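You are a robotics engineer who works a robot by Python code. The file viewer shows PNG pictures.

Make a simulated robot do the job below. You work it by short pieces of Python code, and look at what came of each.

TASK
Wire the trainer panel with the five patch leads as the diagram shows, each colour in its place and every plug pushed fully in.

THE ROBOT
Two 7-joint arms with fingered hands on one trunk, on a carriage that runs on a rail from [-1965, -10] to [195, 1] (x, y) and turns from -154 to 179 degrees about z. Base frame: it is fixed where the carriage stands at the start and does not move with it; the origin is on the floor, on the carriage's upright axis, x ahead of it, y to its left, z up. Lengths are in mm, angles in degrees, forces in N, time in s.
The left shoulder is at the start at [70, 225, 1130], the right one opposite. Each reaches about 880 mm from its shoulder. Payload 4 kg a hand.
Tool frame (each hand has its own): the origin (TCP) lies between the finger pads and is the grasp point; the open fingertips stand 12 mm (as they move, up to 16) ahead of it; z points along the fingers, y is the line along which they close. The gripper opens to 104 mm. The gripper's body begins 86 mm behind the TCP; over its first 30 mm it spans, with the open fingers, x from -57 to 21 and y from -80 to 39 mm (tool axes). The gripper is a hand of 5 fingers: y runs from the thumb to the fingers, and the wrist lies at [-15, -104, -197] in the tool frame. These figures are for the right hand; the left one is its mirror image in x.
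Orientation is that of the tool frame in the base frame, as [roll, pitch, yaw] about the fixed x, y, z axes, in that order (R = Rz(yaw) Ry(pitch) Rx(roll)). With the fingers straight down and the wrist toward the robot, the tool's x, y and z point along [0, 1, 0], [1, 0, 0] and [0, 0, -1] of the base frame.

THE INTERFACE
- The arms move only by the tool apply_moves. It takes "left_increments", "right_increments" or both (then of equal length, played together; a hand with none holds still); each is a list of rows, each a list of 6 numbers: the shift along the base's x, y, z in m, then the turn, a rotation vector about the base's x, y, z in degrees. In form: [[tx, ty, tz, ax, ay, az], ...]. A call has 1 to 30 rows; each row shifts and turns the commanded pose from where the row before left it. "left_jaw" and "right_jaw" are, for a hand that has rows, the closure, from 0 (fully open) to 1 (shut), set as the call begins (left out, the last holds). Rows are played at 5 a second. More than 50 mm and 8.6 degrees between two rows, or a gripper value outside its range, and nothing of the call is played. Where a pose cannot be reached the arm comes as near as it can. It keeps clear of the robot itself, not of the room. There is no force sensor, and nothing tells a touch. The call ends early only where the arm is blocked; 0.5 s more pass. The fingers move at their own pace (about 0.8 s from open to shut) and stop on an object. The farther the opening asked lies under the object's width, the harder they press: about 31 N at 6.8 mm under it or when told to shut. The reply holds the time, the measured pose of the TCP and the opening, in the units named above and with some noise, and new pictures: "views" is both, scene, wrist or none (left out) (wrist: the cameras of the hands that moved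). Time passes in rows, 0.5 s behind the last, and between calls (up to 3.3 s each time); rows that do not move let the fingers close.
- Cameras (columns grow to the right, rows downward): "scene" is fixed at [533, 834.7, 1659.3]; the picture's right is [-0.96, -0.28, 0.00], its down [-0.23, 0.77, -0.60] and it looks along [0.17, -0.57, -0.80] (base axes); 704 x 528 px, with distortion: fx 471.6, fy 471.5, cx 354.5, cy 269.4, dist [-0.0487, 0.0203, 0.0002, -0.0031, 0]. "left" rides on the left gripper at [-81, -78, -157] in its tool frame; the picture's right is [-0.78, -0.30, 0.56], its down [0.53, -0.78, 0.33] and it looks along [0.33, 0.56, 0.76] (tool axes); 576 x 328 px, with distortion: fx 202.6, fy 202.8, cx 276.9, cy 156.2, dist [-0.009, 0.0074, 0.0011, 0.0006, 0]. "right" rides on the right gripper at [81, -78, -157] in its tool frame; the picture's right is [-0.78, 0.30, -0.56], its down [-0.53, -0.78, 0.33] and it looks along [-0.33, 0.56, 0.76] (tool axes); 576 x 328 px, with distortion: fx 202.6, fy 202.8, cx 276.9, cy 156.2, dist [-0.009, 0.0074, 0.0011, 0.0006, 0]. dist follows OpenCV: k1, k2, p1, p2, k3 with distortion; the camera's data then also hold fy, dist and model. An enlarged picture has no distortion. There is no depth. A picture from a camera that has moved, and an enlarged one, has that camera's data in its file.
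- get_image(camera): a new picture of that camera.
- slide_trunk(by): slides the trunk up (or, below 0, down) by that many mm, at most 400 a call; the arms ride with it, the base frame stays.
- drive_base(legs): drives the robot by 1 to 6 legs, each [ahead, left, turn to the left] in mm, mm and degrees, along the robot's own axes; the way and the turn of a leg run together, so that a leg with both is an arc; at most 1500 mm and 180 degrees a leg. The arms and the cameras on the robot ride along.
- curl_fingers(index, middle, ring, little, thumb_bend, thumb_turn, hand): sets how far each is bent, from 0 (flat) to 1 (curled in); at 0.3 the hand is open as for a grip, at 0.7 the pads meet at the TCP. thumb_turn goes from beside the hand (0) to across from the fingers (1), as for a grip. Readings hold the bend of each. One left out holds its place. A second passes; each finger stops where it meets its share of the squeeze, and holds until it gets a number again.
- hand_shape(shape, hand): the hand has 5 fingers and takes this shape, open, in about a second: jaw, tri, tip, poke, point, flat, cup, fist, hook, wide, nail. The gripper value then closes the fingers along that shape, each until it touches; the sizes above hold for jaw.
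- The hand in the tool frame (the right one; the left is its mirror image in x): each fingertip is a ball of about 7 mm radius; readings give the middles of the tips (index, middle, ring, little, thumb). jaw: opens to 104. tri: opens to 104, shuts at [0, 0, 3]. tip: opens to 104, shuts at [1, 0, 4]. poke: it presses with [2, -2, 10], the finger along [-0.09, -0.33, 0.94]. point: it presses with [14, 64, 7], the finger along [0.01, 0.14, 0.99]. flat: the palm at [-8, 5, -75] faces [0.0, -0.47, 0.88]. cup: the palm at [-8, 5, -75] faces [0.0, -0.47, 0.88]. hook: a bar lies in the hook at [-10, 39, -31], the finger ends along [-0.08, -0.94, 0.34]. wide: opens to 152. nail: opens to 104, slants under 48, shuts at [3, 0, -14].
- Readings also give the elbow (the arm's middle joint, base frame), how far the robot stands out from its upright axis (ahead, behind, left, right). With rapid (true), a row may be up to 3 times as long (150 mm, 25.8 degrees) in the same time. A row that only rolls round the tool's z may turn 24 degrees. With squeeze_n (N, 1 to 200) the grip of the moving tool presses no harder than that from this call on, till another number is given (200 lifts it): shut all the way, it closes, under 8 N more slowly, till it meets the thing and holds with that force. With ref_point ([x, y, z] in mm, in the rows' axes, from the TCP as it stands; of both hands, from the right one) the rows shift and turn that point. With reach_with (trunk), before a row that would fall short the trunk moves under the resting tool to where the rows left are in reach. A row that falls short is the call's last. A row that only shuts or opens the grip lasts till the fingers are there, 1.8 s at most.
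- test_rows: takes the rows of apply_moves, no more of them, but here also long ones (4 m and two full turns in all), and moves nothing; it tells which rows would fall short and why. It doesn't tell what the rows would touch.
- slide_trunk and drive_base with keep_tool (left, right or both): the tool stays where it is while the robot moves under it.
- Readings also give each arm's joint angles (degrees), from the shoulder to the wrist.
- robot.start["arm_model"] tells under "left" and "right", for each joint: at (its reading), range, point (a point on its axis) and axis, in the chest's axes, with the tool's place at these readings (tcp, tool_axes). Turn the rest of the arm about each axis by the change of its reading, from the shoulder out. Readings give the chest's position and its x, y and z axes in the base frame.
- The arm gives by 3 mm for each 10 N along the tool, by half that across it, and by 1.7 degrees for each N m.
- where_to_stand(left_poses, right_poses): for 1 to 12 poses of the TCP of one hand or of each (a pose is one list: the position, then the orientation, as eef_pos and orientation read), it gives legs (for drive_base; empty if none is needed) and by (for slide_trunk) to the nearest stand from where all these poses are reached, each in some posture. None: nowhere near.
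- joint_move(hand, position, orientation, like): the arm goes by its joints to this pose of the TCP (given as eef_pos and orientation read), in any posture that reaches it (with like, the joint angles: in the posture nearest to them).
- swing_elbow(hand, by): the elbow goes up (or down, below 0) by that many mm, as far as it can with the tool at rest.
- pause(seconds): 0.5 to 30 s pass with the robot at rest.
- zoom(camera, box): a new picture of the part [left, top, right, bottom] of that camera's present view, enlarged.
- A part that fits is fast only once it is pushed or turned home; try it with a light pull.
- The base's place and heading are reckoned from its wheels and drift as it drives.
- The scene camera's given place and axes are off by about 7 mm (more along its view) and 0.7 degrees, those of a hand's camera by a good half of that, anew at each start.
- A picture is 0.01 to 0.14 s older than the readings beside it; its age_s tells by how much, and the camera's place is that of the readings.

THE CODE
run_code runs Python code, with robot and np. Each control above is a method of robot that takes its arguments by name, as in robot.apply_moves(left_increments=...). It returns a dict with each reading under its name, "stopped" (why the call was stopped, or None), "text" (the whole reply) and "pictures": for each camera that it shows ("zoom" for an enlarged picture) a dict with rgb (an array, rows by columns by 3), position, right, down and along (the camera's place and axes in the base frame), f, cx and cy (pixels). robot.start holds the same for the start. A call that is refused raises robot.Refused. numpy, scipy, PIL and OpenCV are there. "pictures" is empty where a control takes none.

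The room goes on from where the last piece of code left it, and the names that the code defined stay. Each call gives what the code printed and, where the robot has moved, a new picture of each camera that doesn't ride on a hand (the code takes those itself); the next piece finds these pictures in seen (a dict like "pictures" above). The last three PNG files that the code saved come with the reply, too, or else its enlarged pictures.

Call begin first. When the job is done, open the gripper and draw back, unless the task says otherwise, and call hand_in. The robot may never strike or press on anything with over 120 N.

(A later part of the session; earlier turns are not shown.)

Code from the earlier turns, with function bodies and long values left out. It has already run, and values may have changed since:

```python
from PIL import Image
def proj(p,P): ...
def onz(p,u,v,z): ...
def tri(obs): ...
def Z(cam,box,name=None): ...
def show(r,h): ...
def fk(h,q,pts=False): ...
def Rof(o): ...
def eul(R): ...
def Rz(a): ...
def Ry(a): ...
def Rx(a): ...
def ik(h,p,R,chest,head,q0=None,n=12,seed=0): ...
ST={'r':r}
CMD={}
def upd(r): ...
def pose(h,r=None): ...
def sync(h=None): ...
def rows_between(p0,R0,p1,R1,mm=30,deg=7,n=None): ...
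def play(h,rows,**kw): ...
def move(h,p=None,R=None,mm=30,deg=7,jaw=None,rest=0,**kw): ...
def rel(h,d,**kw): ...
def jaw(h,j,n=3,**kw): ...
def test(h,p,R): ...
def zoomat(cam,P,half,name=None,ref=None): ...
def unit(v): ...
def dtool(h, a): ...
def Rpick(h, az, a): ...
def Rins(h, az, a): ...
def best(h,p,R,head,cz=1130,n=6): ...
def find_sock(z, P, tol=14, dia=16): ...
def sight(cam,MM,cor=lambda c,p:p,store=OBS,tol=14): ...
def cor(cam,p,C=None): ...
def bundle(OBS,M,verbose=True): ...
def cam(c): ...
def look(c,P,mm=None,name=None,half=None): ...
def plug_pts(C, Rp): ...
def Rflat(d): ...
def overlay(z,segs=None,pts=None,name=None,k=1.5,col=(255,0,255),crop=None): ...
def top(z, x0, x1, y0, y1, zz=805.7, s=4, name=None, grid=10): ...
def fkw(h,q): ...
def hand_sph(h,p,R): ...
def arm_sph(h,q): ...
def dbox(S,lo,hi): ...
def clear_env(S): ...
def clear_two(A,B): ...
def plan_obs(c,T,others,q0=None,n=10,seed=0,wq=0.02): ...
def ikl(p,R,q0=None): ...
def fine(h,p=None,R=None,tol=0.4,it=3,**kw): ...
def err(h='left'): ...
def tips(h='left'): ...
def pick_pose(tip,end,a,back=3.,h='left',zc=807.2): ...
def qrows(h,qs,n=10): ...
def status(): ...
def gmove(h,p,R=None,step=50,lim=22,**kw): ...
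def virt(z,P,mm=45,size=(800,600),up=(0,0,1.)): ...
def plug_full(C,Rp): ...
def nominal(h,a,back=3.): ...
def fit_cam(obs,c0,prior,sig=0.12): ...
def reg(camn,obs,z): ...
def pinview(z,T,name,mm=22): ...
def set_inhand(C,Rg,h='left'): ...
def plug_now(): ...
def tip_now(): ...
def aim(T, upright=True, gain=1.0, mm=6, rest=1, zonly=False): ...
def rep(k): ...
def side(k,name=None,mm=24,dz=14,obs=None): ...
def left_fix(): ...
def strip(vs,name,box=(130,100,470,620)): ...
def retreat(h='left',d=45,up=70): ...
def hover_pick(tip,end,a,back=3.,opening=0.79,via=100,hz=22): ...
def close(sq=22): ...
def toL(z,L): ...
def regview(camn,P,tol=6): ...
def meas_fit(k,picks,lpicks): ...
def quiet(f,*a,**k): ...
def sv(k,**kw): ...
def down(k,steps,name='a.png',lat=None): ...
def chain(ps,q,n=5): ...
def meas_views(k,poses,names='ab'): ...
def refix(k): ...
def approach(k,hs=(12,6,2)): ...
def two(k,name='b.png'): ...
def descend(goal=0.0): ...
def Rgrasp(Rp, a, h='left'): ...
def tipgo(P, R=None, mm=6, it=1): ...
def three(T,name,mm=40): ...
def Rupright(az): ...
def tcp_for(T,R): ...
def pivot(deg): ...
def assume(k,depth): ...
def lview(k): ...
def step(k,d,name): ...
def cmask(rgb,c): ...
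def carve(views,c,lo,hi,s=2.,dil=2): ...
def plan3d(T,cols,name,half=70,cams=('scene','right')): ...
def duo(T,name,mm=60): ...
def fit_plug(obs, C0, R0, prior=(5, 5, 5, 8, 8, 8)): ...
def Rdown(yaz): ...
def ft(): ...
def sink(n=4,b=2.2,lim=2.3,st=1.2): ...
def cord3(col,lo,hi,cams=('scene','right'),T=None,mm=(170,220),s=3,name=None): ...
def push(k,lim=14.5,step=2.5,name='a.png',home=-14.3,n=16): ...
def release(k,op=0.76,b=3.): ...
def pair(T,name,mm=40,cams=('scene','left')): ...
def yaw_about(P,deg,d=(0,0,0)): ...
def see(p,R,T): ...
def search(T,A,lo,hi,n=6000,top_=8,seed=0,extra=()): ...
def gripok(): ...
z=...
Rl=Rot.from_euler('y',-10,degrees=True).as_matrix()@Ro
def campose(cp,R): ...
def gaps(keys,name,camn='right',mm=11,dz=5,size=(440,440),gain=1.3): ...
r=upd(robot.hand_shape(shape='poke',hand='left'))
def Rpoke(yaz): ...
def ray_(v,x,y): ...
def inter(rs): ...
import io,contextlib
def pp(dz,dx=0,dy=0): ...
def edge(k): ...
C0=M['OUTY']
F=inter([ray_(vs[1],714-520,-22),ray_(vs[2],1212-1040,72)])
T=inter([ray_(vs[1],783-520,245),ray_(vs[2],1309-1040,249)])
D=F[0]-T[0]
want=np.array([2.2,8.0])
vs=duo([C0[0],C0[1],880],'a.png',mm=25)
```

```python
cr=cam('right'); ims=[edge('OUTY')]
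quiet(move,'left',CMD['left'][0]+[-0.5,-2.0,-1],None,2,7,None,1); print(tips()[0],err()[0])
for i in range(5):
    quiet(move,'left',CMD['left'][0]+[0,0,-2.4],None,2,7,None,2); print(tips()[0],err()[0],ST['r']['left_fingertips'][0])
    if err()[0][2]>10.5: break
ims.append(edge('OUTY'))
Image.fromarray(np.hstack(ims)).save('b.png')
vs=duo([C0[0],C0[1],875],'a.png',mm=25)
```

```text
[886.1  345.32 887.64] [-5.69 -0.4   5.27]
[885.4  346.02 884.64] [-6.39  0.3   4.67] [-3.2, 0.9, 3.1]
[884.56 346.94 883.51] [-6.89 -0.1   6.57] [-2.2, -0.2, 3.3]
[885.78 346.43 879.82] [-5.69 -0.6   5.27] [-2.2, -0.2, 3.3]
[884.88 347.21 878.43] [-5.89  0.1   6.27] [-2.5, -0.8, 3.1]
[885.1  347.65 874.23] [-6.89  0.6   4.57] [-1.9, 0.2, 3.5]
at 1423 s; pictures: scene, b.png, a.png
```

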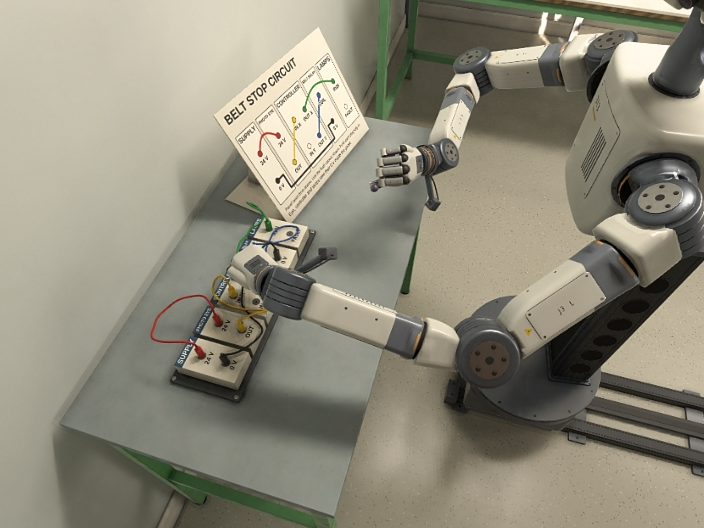

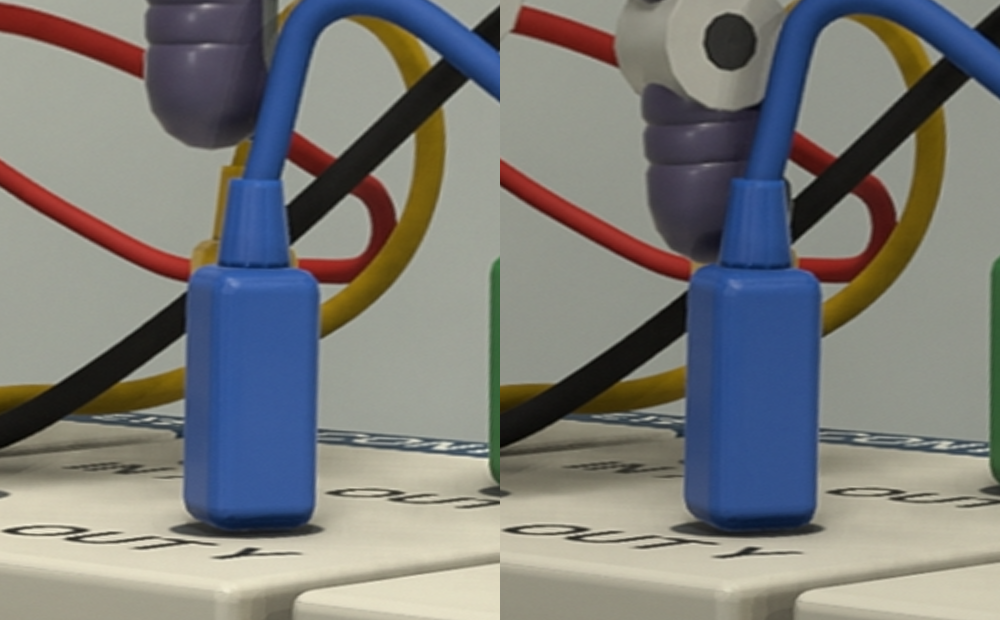

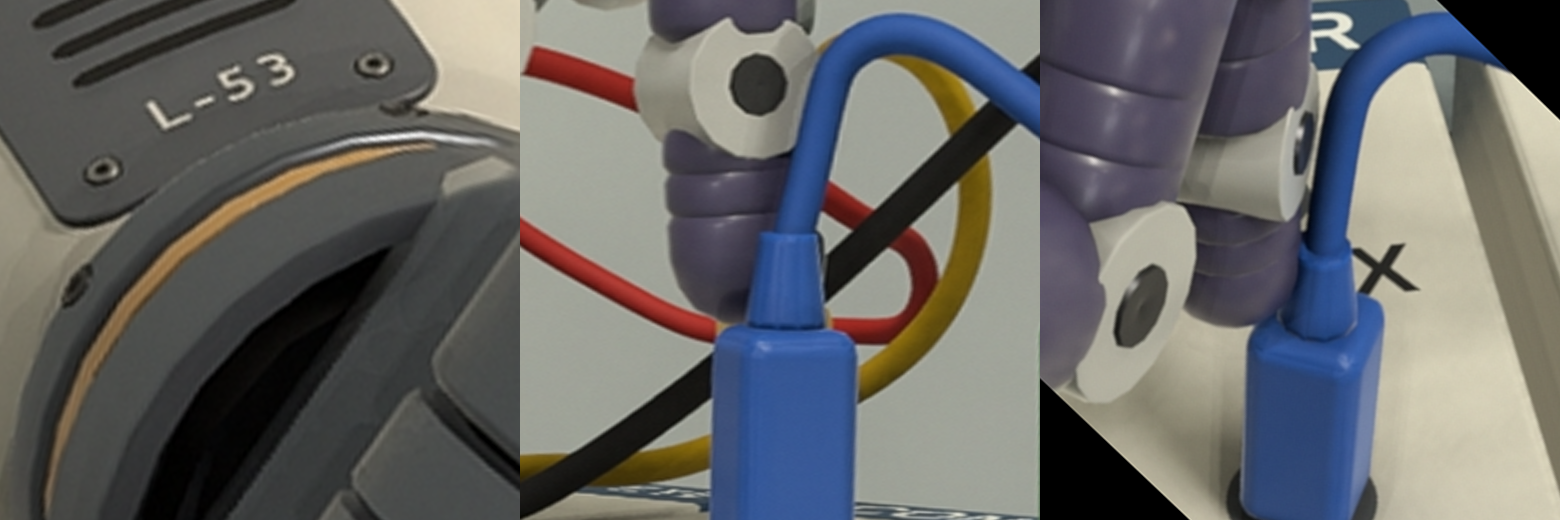

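```python
for i in range(3):
    quiet(move,'left',CMD['left'][0]+[-0.15,-0.4,-2.4],None,2,7,None,2); print(tips()[0],err()[0],ST['r']['left_fingertips'][0])
    if err()[0][2]>10.5: break
ims.append(edge('OUTY'))
Image.fromarray(np.hstack(ims)).save('b.png')
vs=duo([C0[0],C0[1],870],'a.png',mm=30)
```

```text
[884.97 347.23 876.03] [-6.84  0.8   7.77] [-2.2, 0.6, 2.6]
[886.7  347.08 875.86] [-6.89  1.3   9.97] [-1.4, 2.3, 3.1]
[887.08 346.33 874.37] [-6.84  1.6  12.07] [-1.6, 2.6, 4.5]
at 1426 s; pictures: scene, b.png, a.png
```

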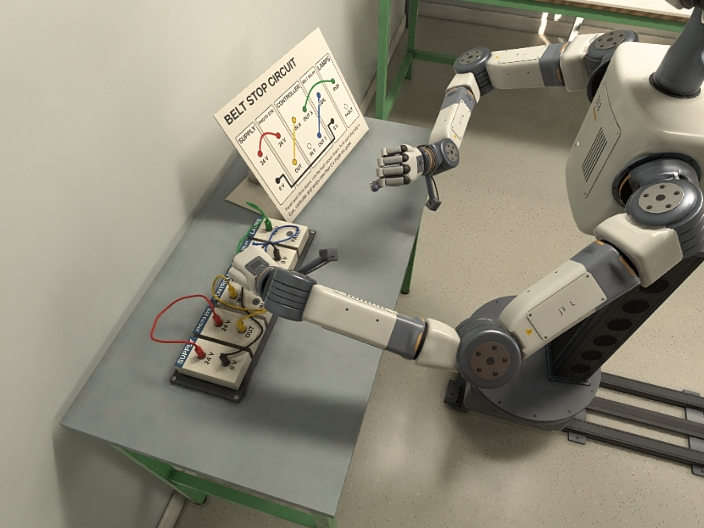

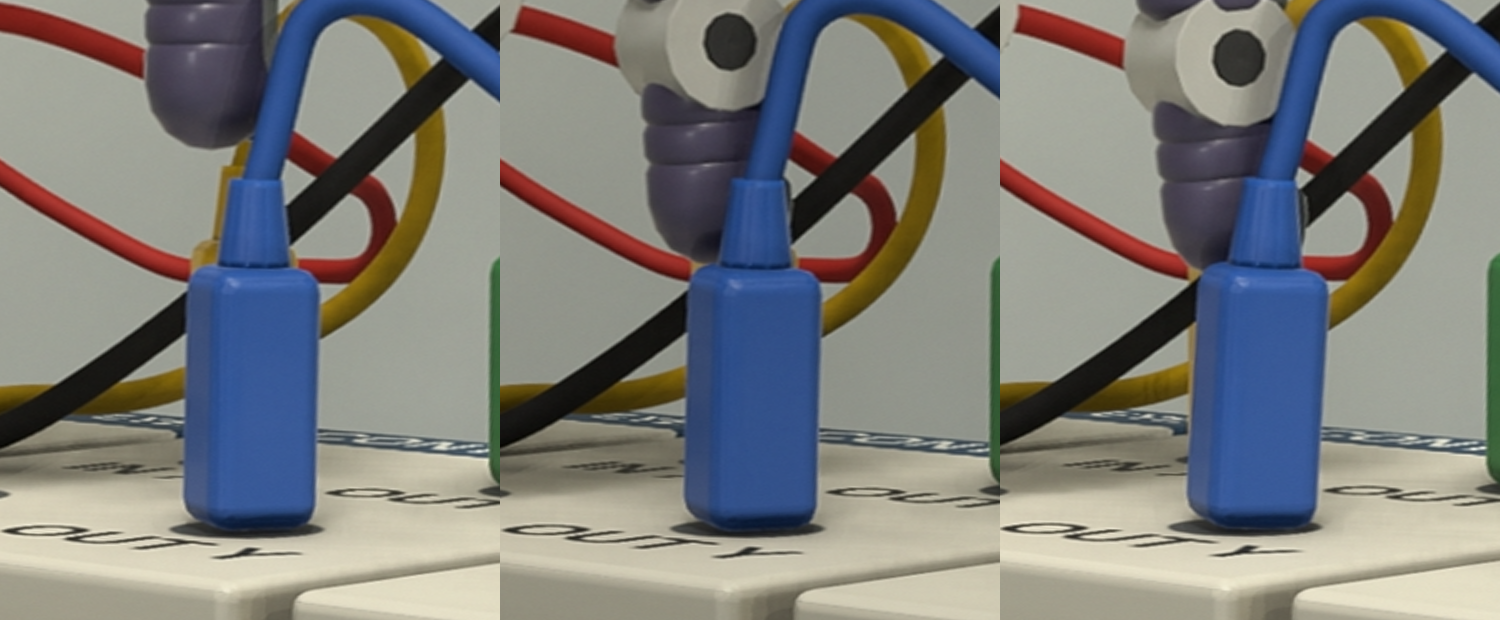

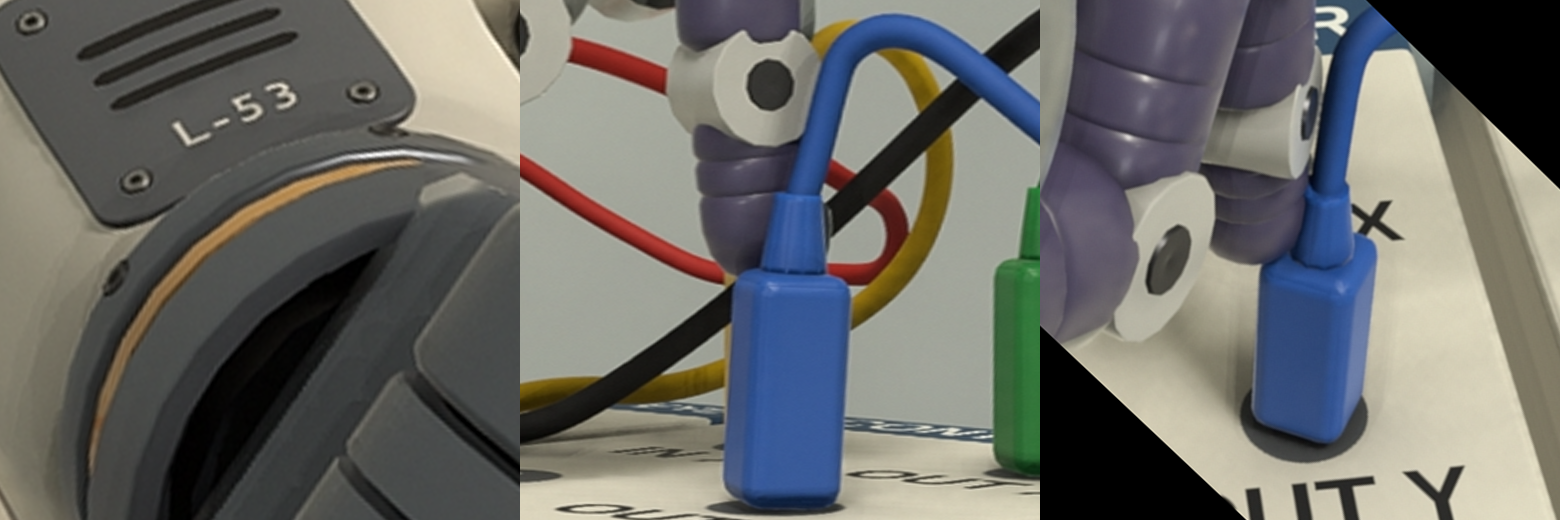

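```python
quiet(move,'left',CMD['left'][0]+[0.5,2.5,6],None,2,7,None,0)
quiet(move,'left',CMD['left'][0]+[1,6,4],None,3,7,None,1)
quiet(move,'left',CMD['left'][0]+[0,0,50],None,10,7,None,2); print(tips()[0],err()[0])
ims.append(edge('OUTY'))
Image.fromarray(np.hstack([ims[0],ims[2],ims[3]])).save('b.png')
gaps(['OUTY','OUTX','COIL'],'a.png',size=(500,400),mm=10,dz=3)
```

```text
[885.23 353.7  928.07] [-6.64  0.1   4.97]
at 1430 s; pictures: scene, b.png, a.png
```

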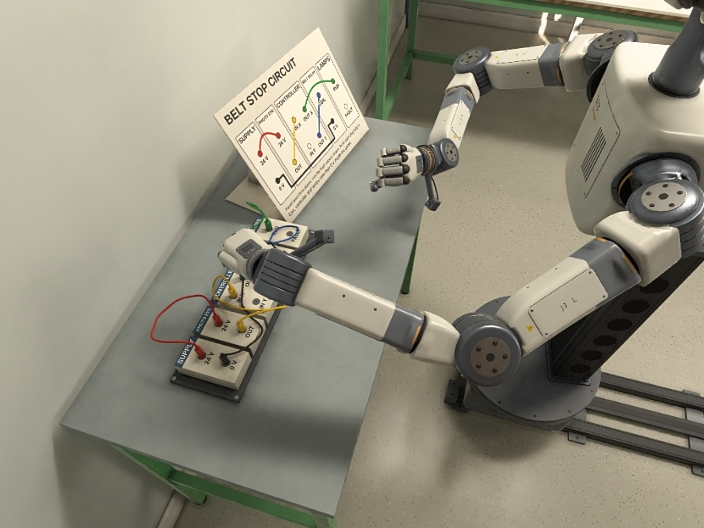

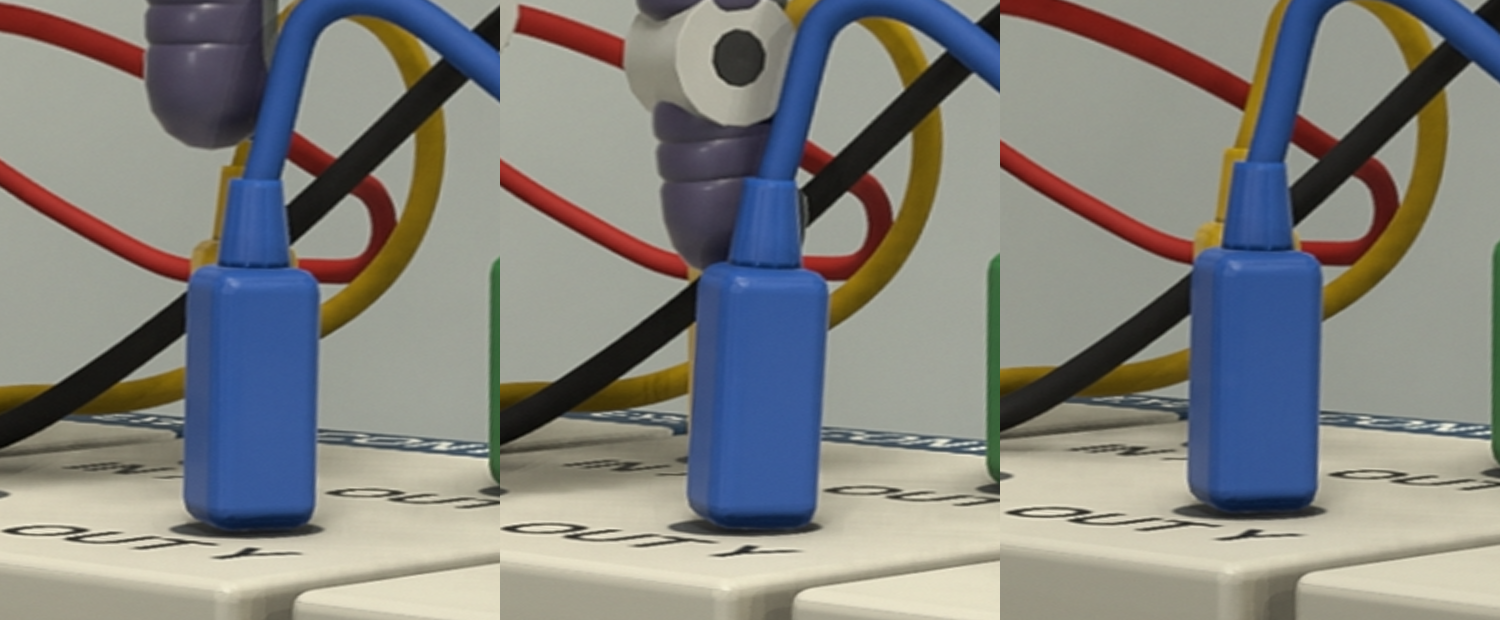

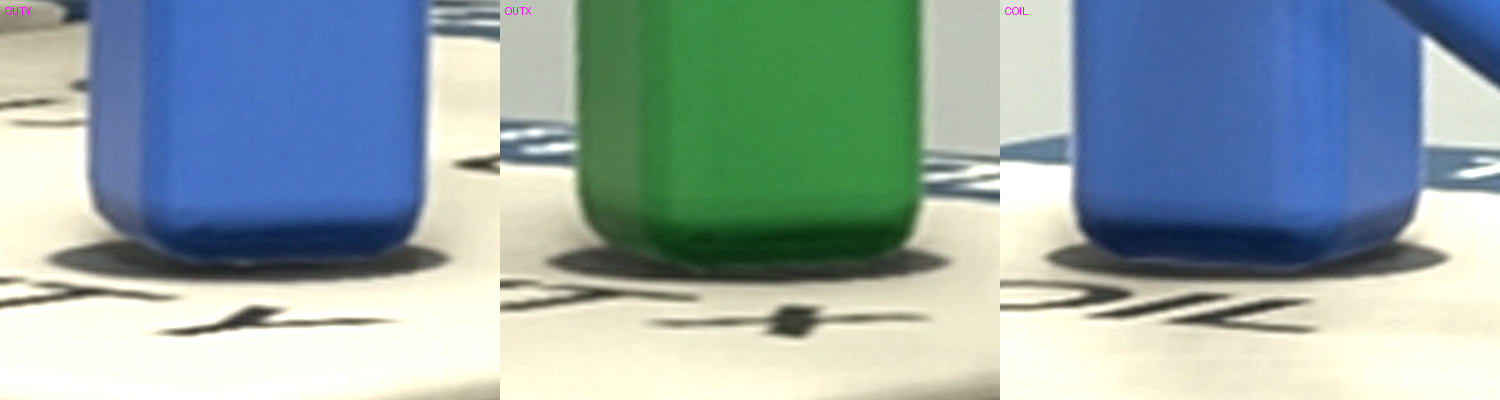

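```python
with contextlib.redirect_stdout(io.StringIO()):
    gmove('left',CMD['left'][0]+[-10,10,80])
    gmove('left',[640,660,1060],Rins('left',-70,0.01))
    p,R=campose([640,70,900],Rl); gmove('right',p,R,rest=2)
print(status())
gaps(['RUN','OUTX','COIL','R0V'],'a.png',size=(380,330),mm=11,dz=3)
with contextlib.redirect_stdout(io.StringIO()):
    p,R=campose([660,300,915],Rl); gmove('right',p,R,rest=2)
print(status())
gaps(['S24','OUT','INX','S0'],'b.png',size=(380,330),mm=11,dz=3)
```

```text
{'L': np.float64(381.0), 'R': np.float64(73.0), 'LR': np.float64(417.0)}
{'L': np.float64(385.0), 'R': np.float64(94.0), 'LR': np.float64(233.0)}
at 1445 s; pictures: scene, a.png, b.png
```

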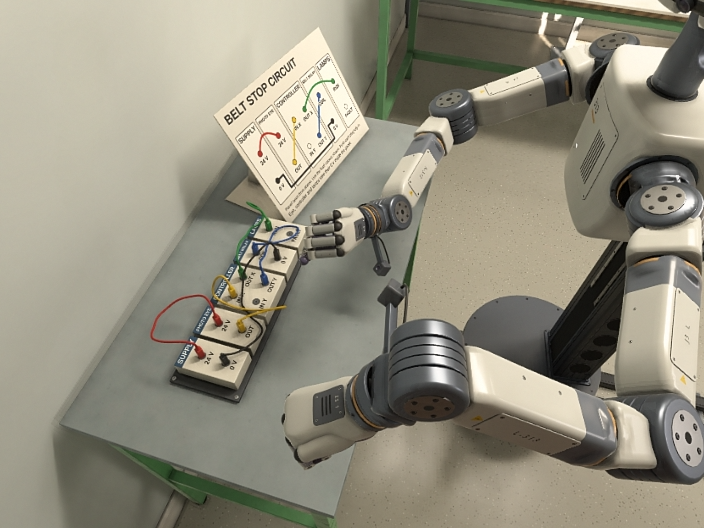

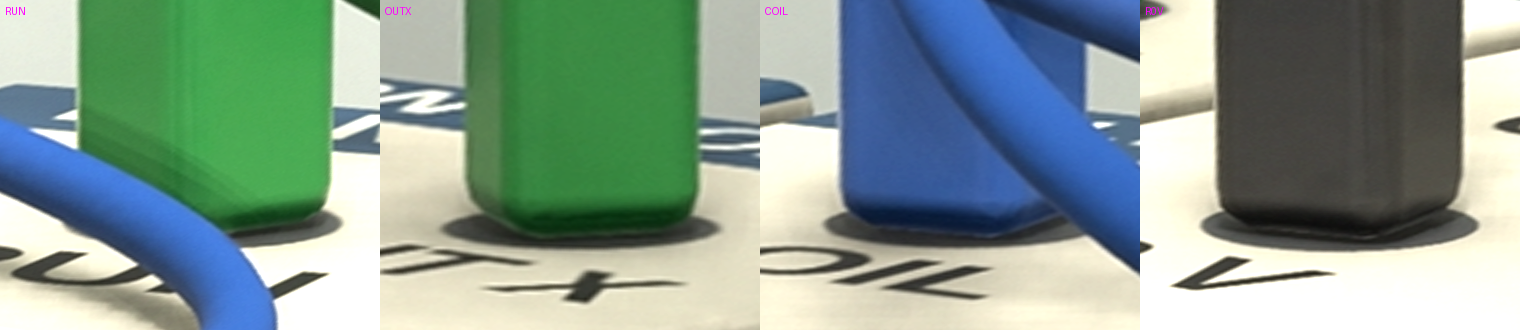

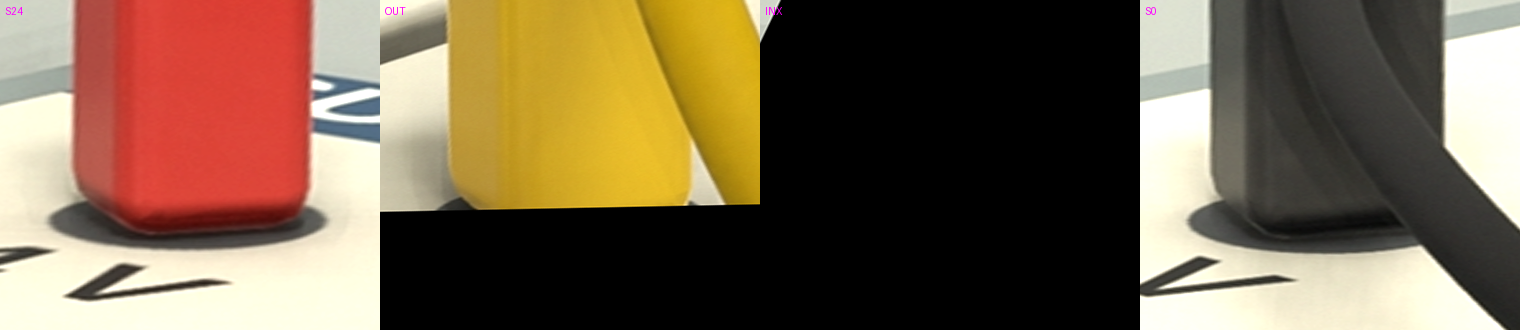

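```python
with contextlib.redirect_stdout(io.StringIO()):
    p,R=campose([640,255,900],Rl); gmove('right',p,R,rest=2)
print(status())
gaps(['OUT','INX','P24','S24'],'b.png',size=(380,330),mm=11,dz=3)
look('right',[905,440,865],mm=120,name='a.png')
```

```text
{'L': np.float64(385.0), 'R': np.float64(80.0), 'LR': np.float64(264.0)}
at 1447 s; pictures: scene, b.png, a.png
```

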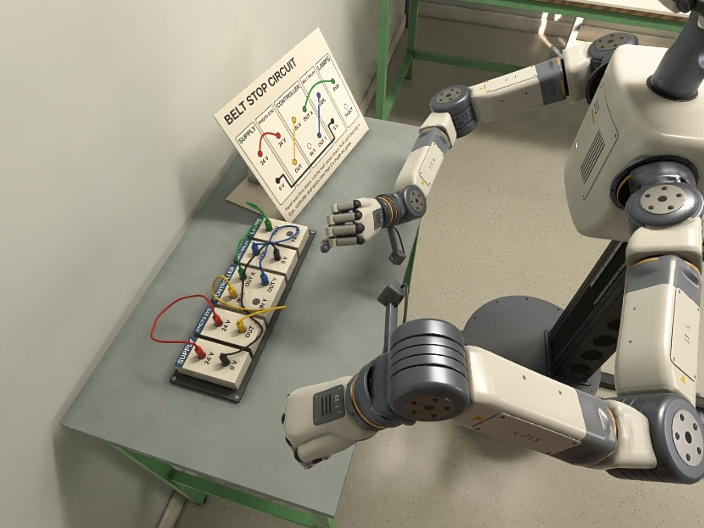

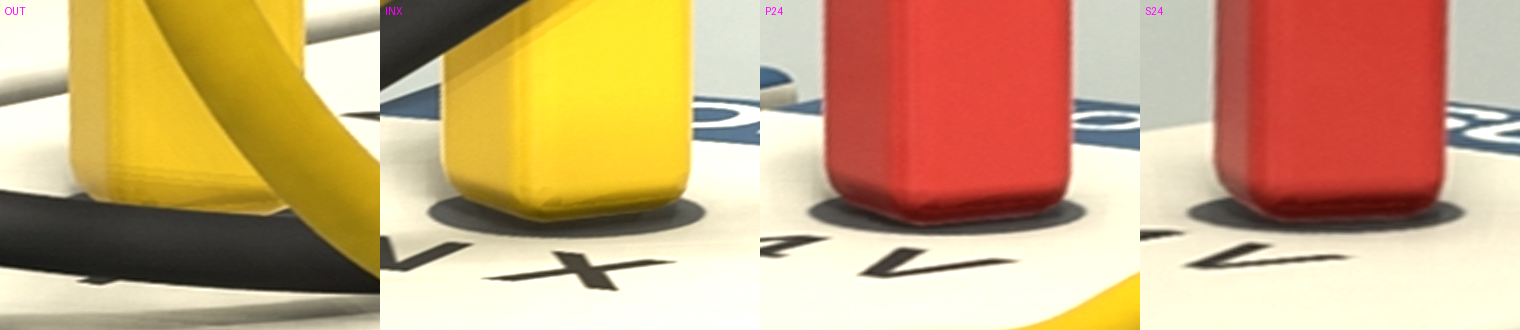

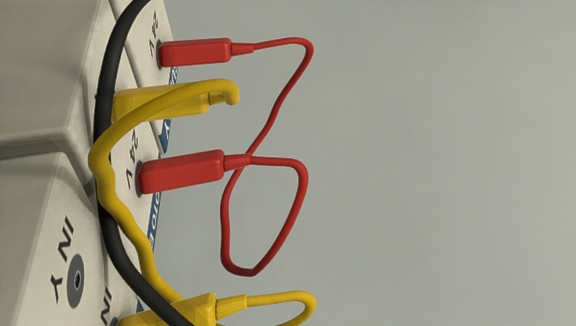

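```python
with contextlib.redirect_stdout(io.StringIO()):
    p,R=campose([520,120,960],Rl); gmove('right',p,R)
    gmove('right',[600,-120,1110],R)
    gmove('left',[570,640,1090])
print(status())
r=robot.hand_shape(shape='jaw',hand='right'); print(r['stopped'])
r=robot.hand_shape(shape='jaw',hand='left'); print(r['stopped'])
r=robot.pause(seconds=4)
print({k:v for k,v in r.items() if 'opening' in k or 'eef_pos' in k})
look('scene',[905,380,860],mm=240,name='a.png')
z=robot.zoom(camera='scene',box=[190,20,390,230])['pictures']['zoom']; Image.fromarray(z['rgb']).save('b.png')
```

```text
Traceback (most recent call last):
  File "code269", line 3, in <module>
    gmove('right',[600,-120,1110],R)
    ~~~~~^^^^^^^^^^^^^^^^^^^^^^^^^^^
  File "code32", line 8, in gmove
    if not t.startswith('every'): raise RuntimeError(t)
                                  ^^^^^^^^^^^^^^^^^^^^^
RuntimeError: right hand would fall short: row 5, 6, 7, 8, 9, 10 (row 5: joint 4 at its end (1 is at the shoulder); short by 7.0 mm and 0.0 degrees; the last pose is in reach with the trunk moved by 100.0 mm; with reach_with the robot looks for a place from which the rows are in reach)
right fingertips at the last pose, as now bent (base frame): [[549.0, -147.0, 1100.0], [554.0, -157.0, 1112.0], [556.0, -168.0, 1123.0], [555.0, -178.0, 1131.0], [571.0, -105.0, 1104.0]]
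at 1451 s; pictures: scene
```

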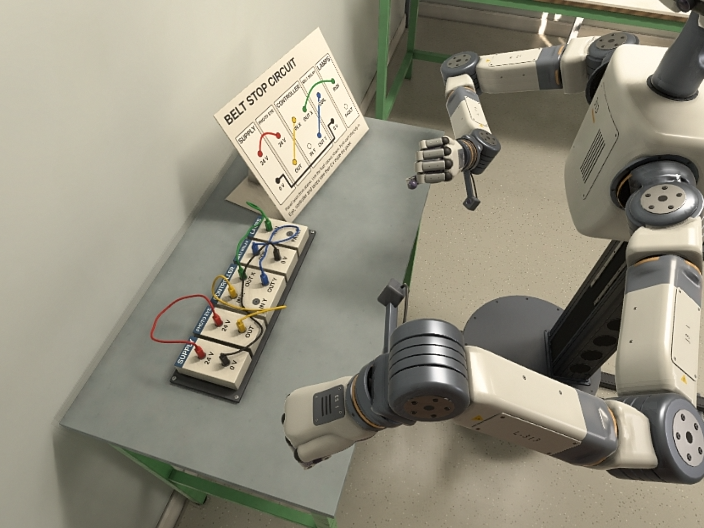

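```python
print(status(),pose('right')[0],pose('left')[0])
r=robot.hand_shape(shape='jaw',hand='right'); print(r['stopped'])
r=robot.hand_shape(shape='jaw',hand='left'); print(r['stopped'])
r=robot.pause(seconds=4)
print({k:v for k,v in r.items() if 'opening' in k or 'eef_pos' in k})
look('scene',[905,380,860],mm=240,name='a.png')
z=robot.zoom(camera='scene',box=[170,20,420,230])['pictures']['zoom']; Image.fromarray(z['rgb']).save('b.png')
```

```text
{'L': np.float64(385.0), 'R': np.float64(136.0), 'LR': np.float64(292.0)} [ 649.7  197.7 1079.8] [ 632.2  659.5 1064.7]
None
None
{'left_eef_pos': [632.1, 659.3, 1064.9], 'right_eef_pos': [649.3, 197.5, 1079.9]}
at 1458 s; pictures: scene, a.png, b.png
```

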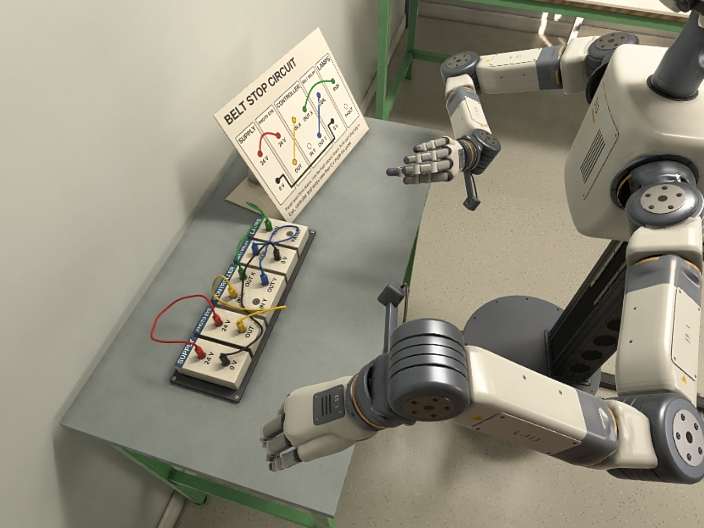

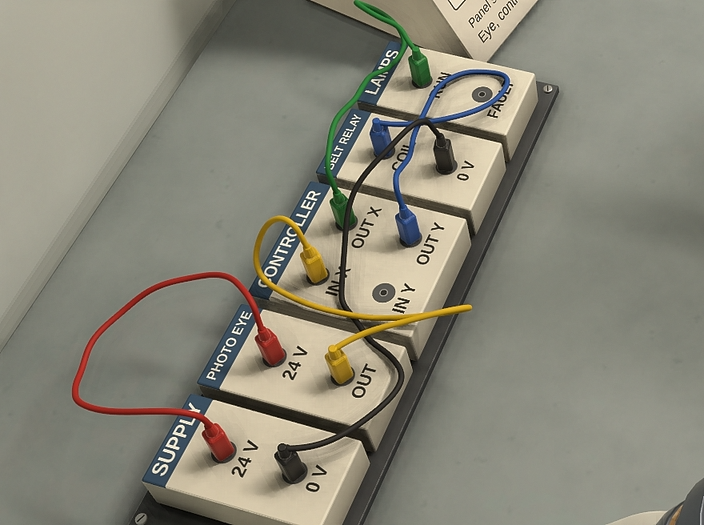

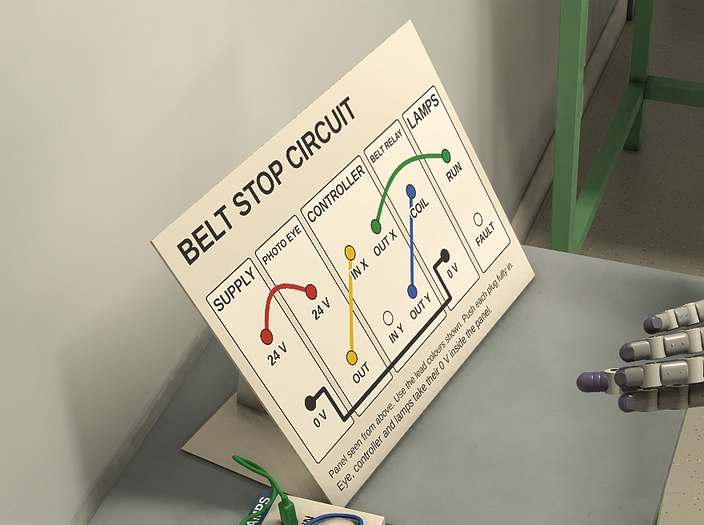

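Request:
hand_in()

```text
Handed in.
```

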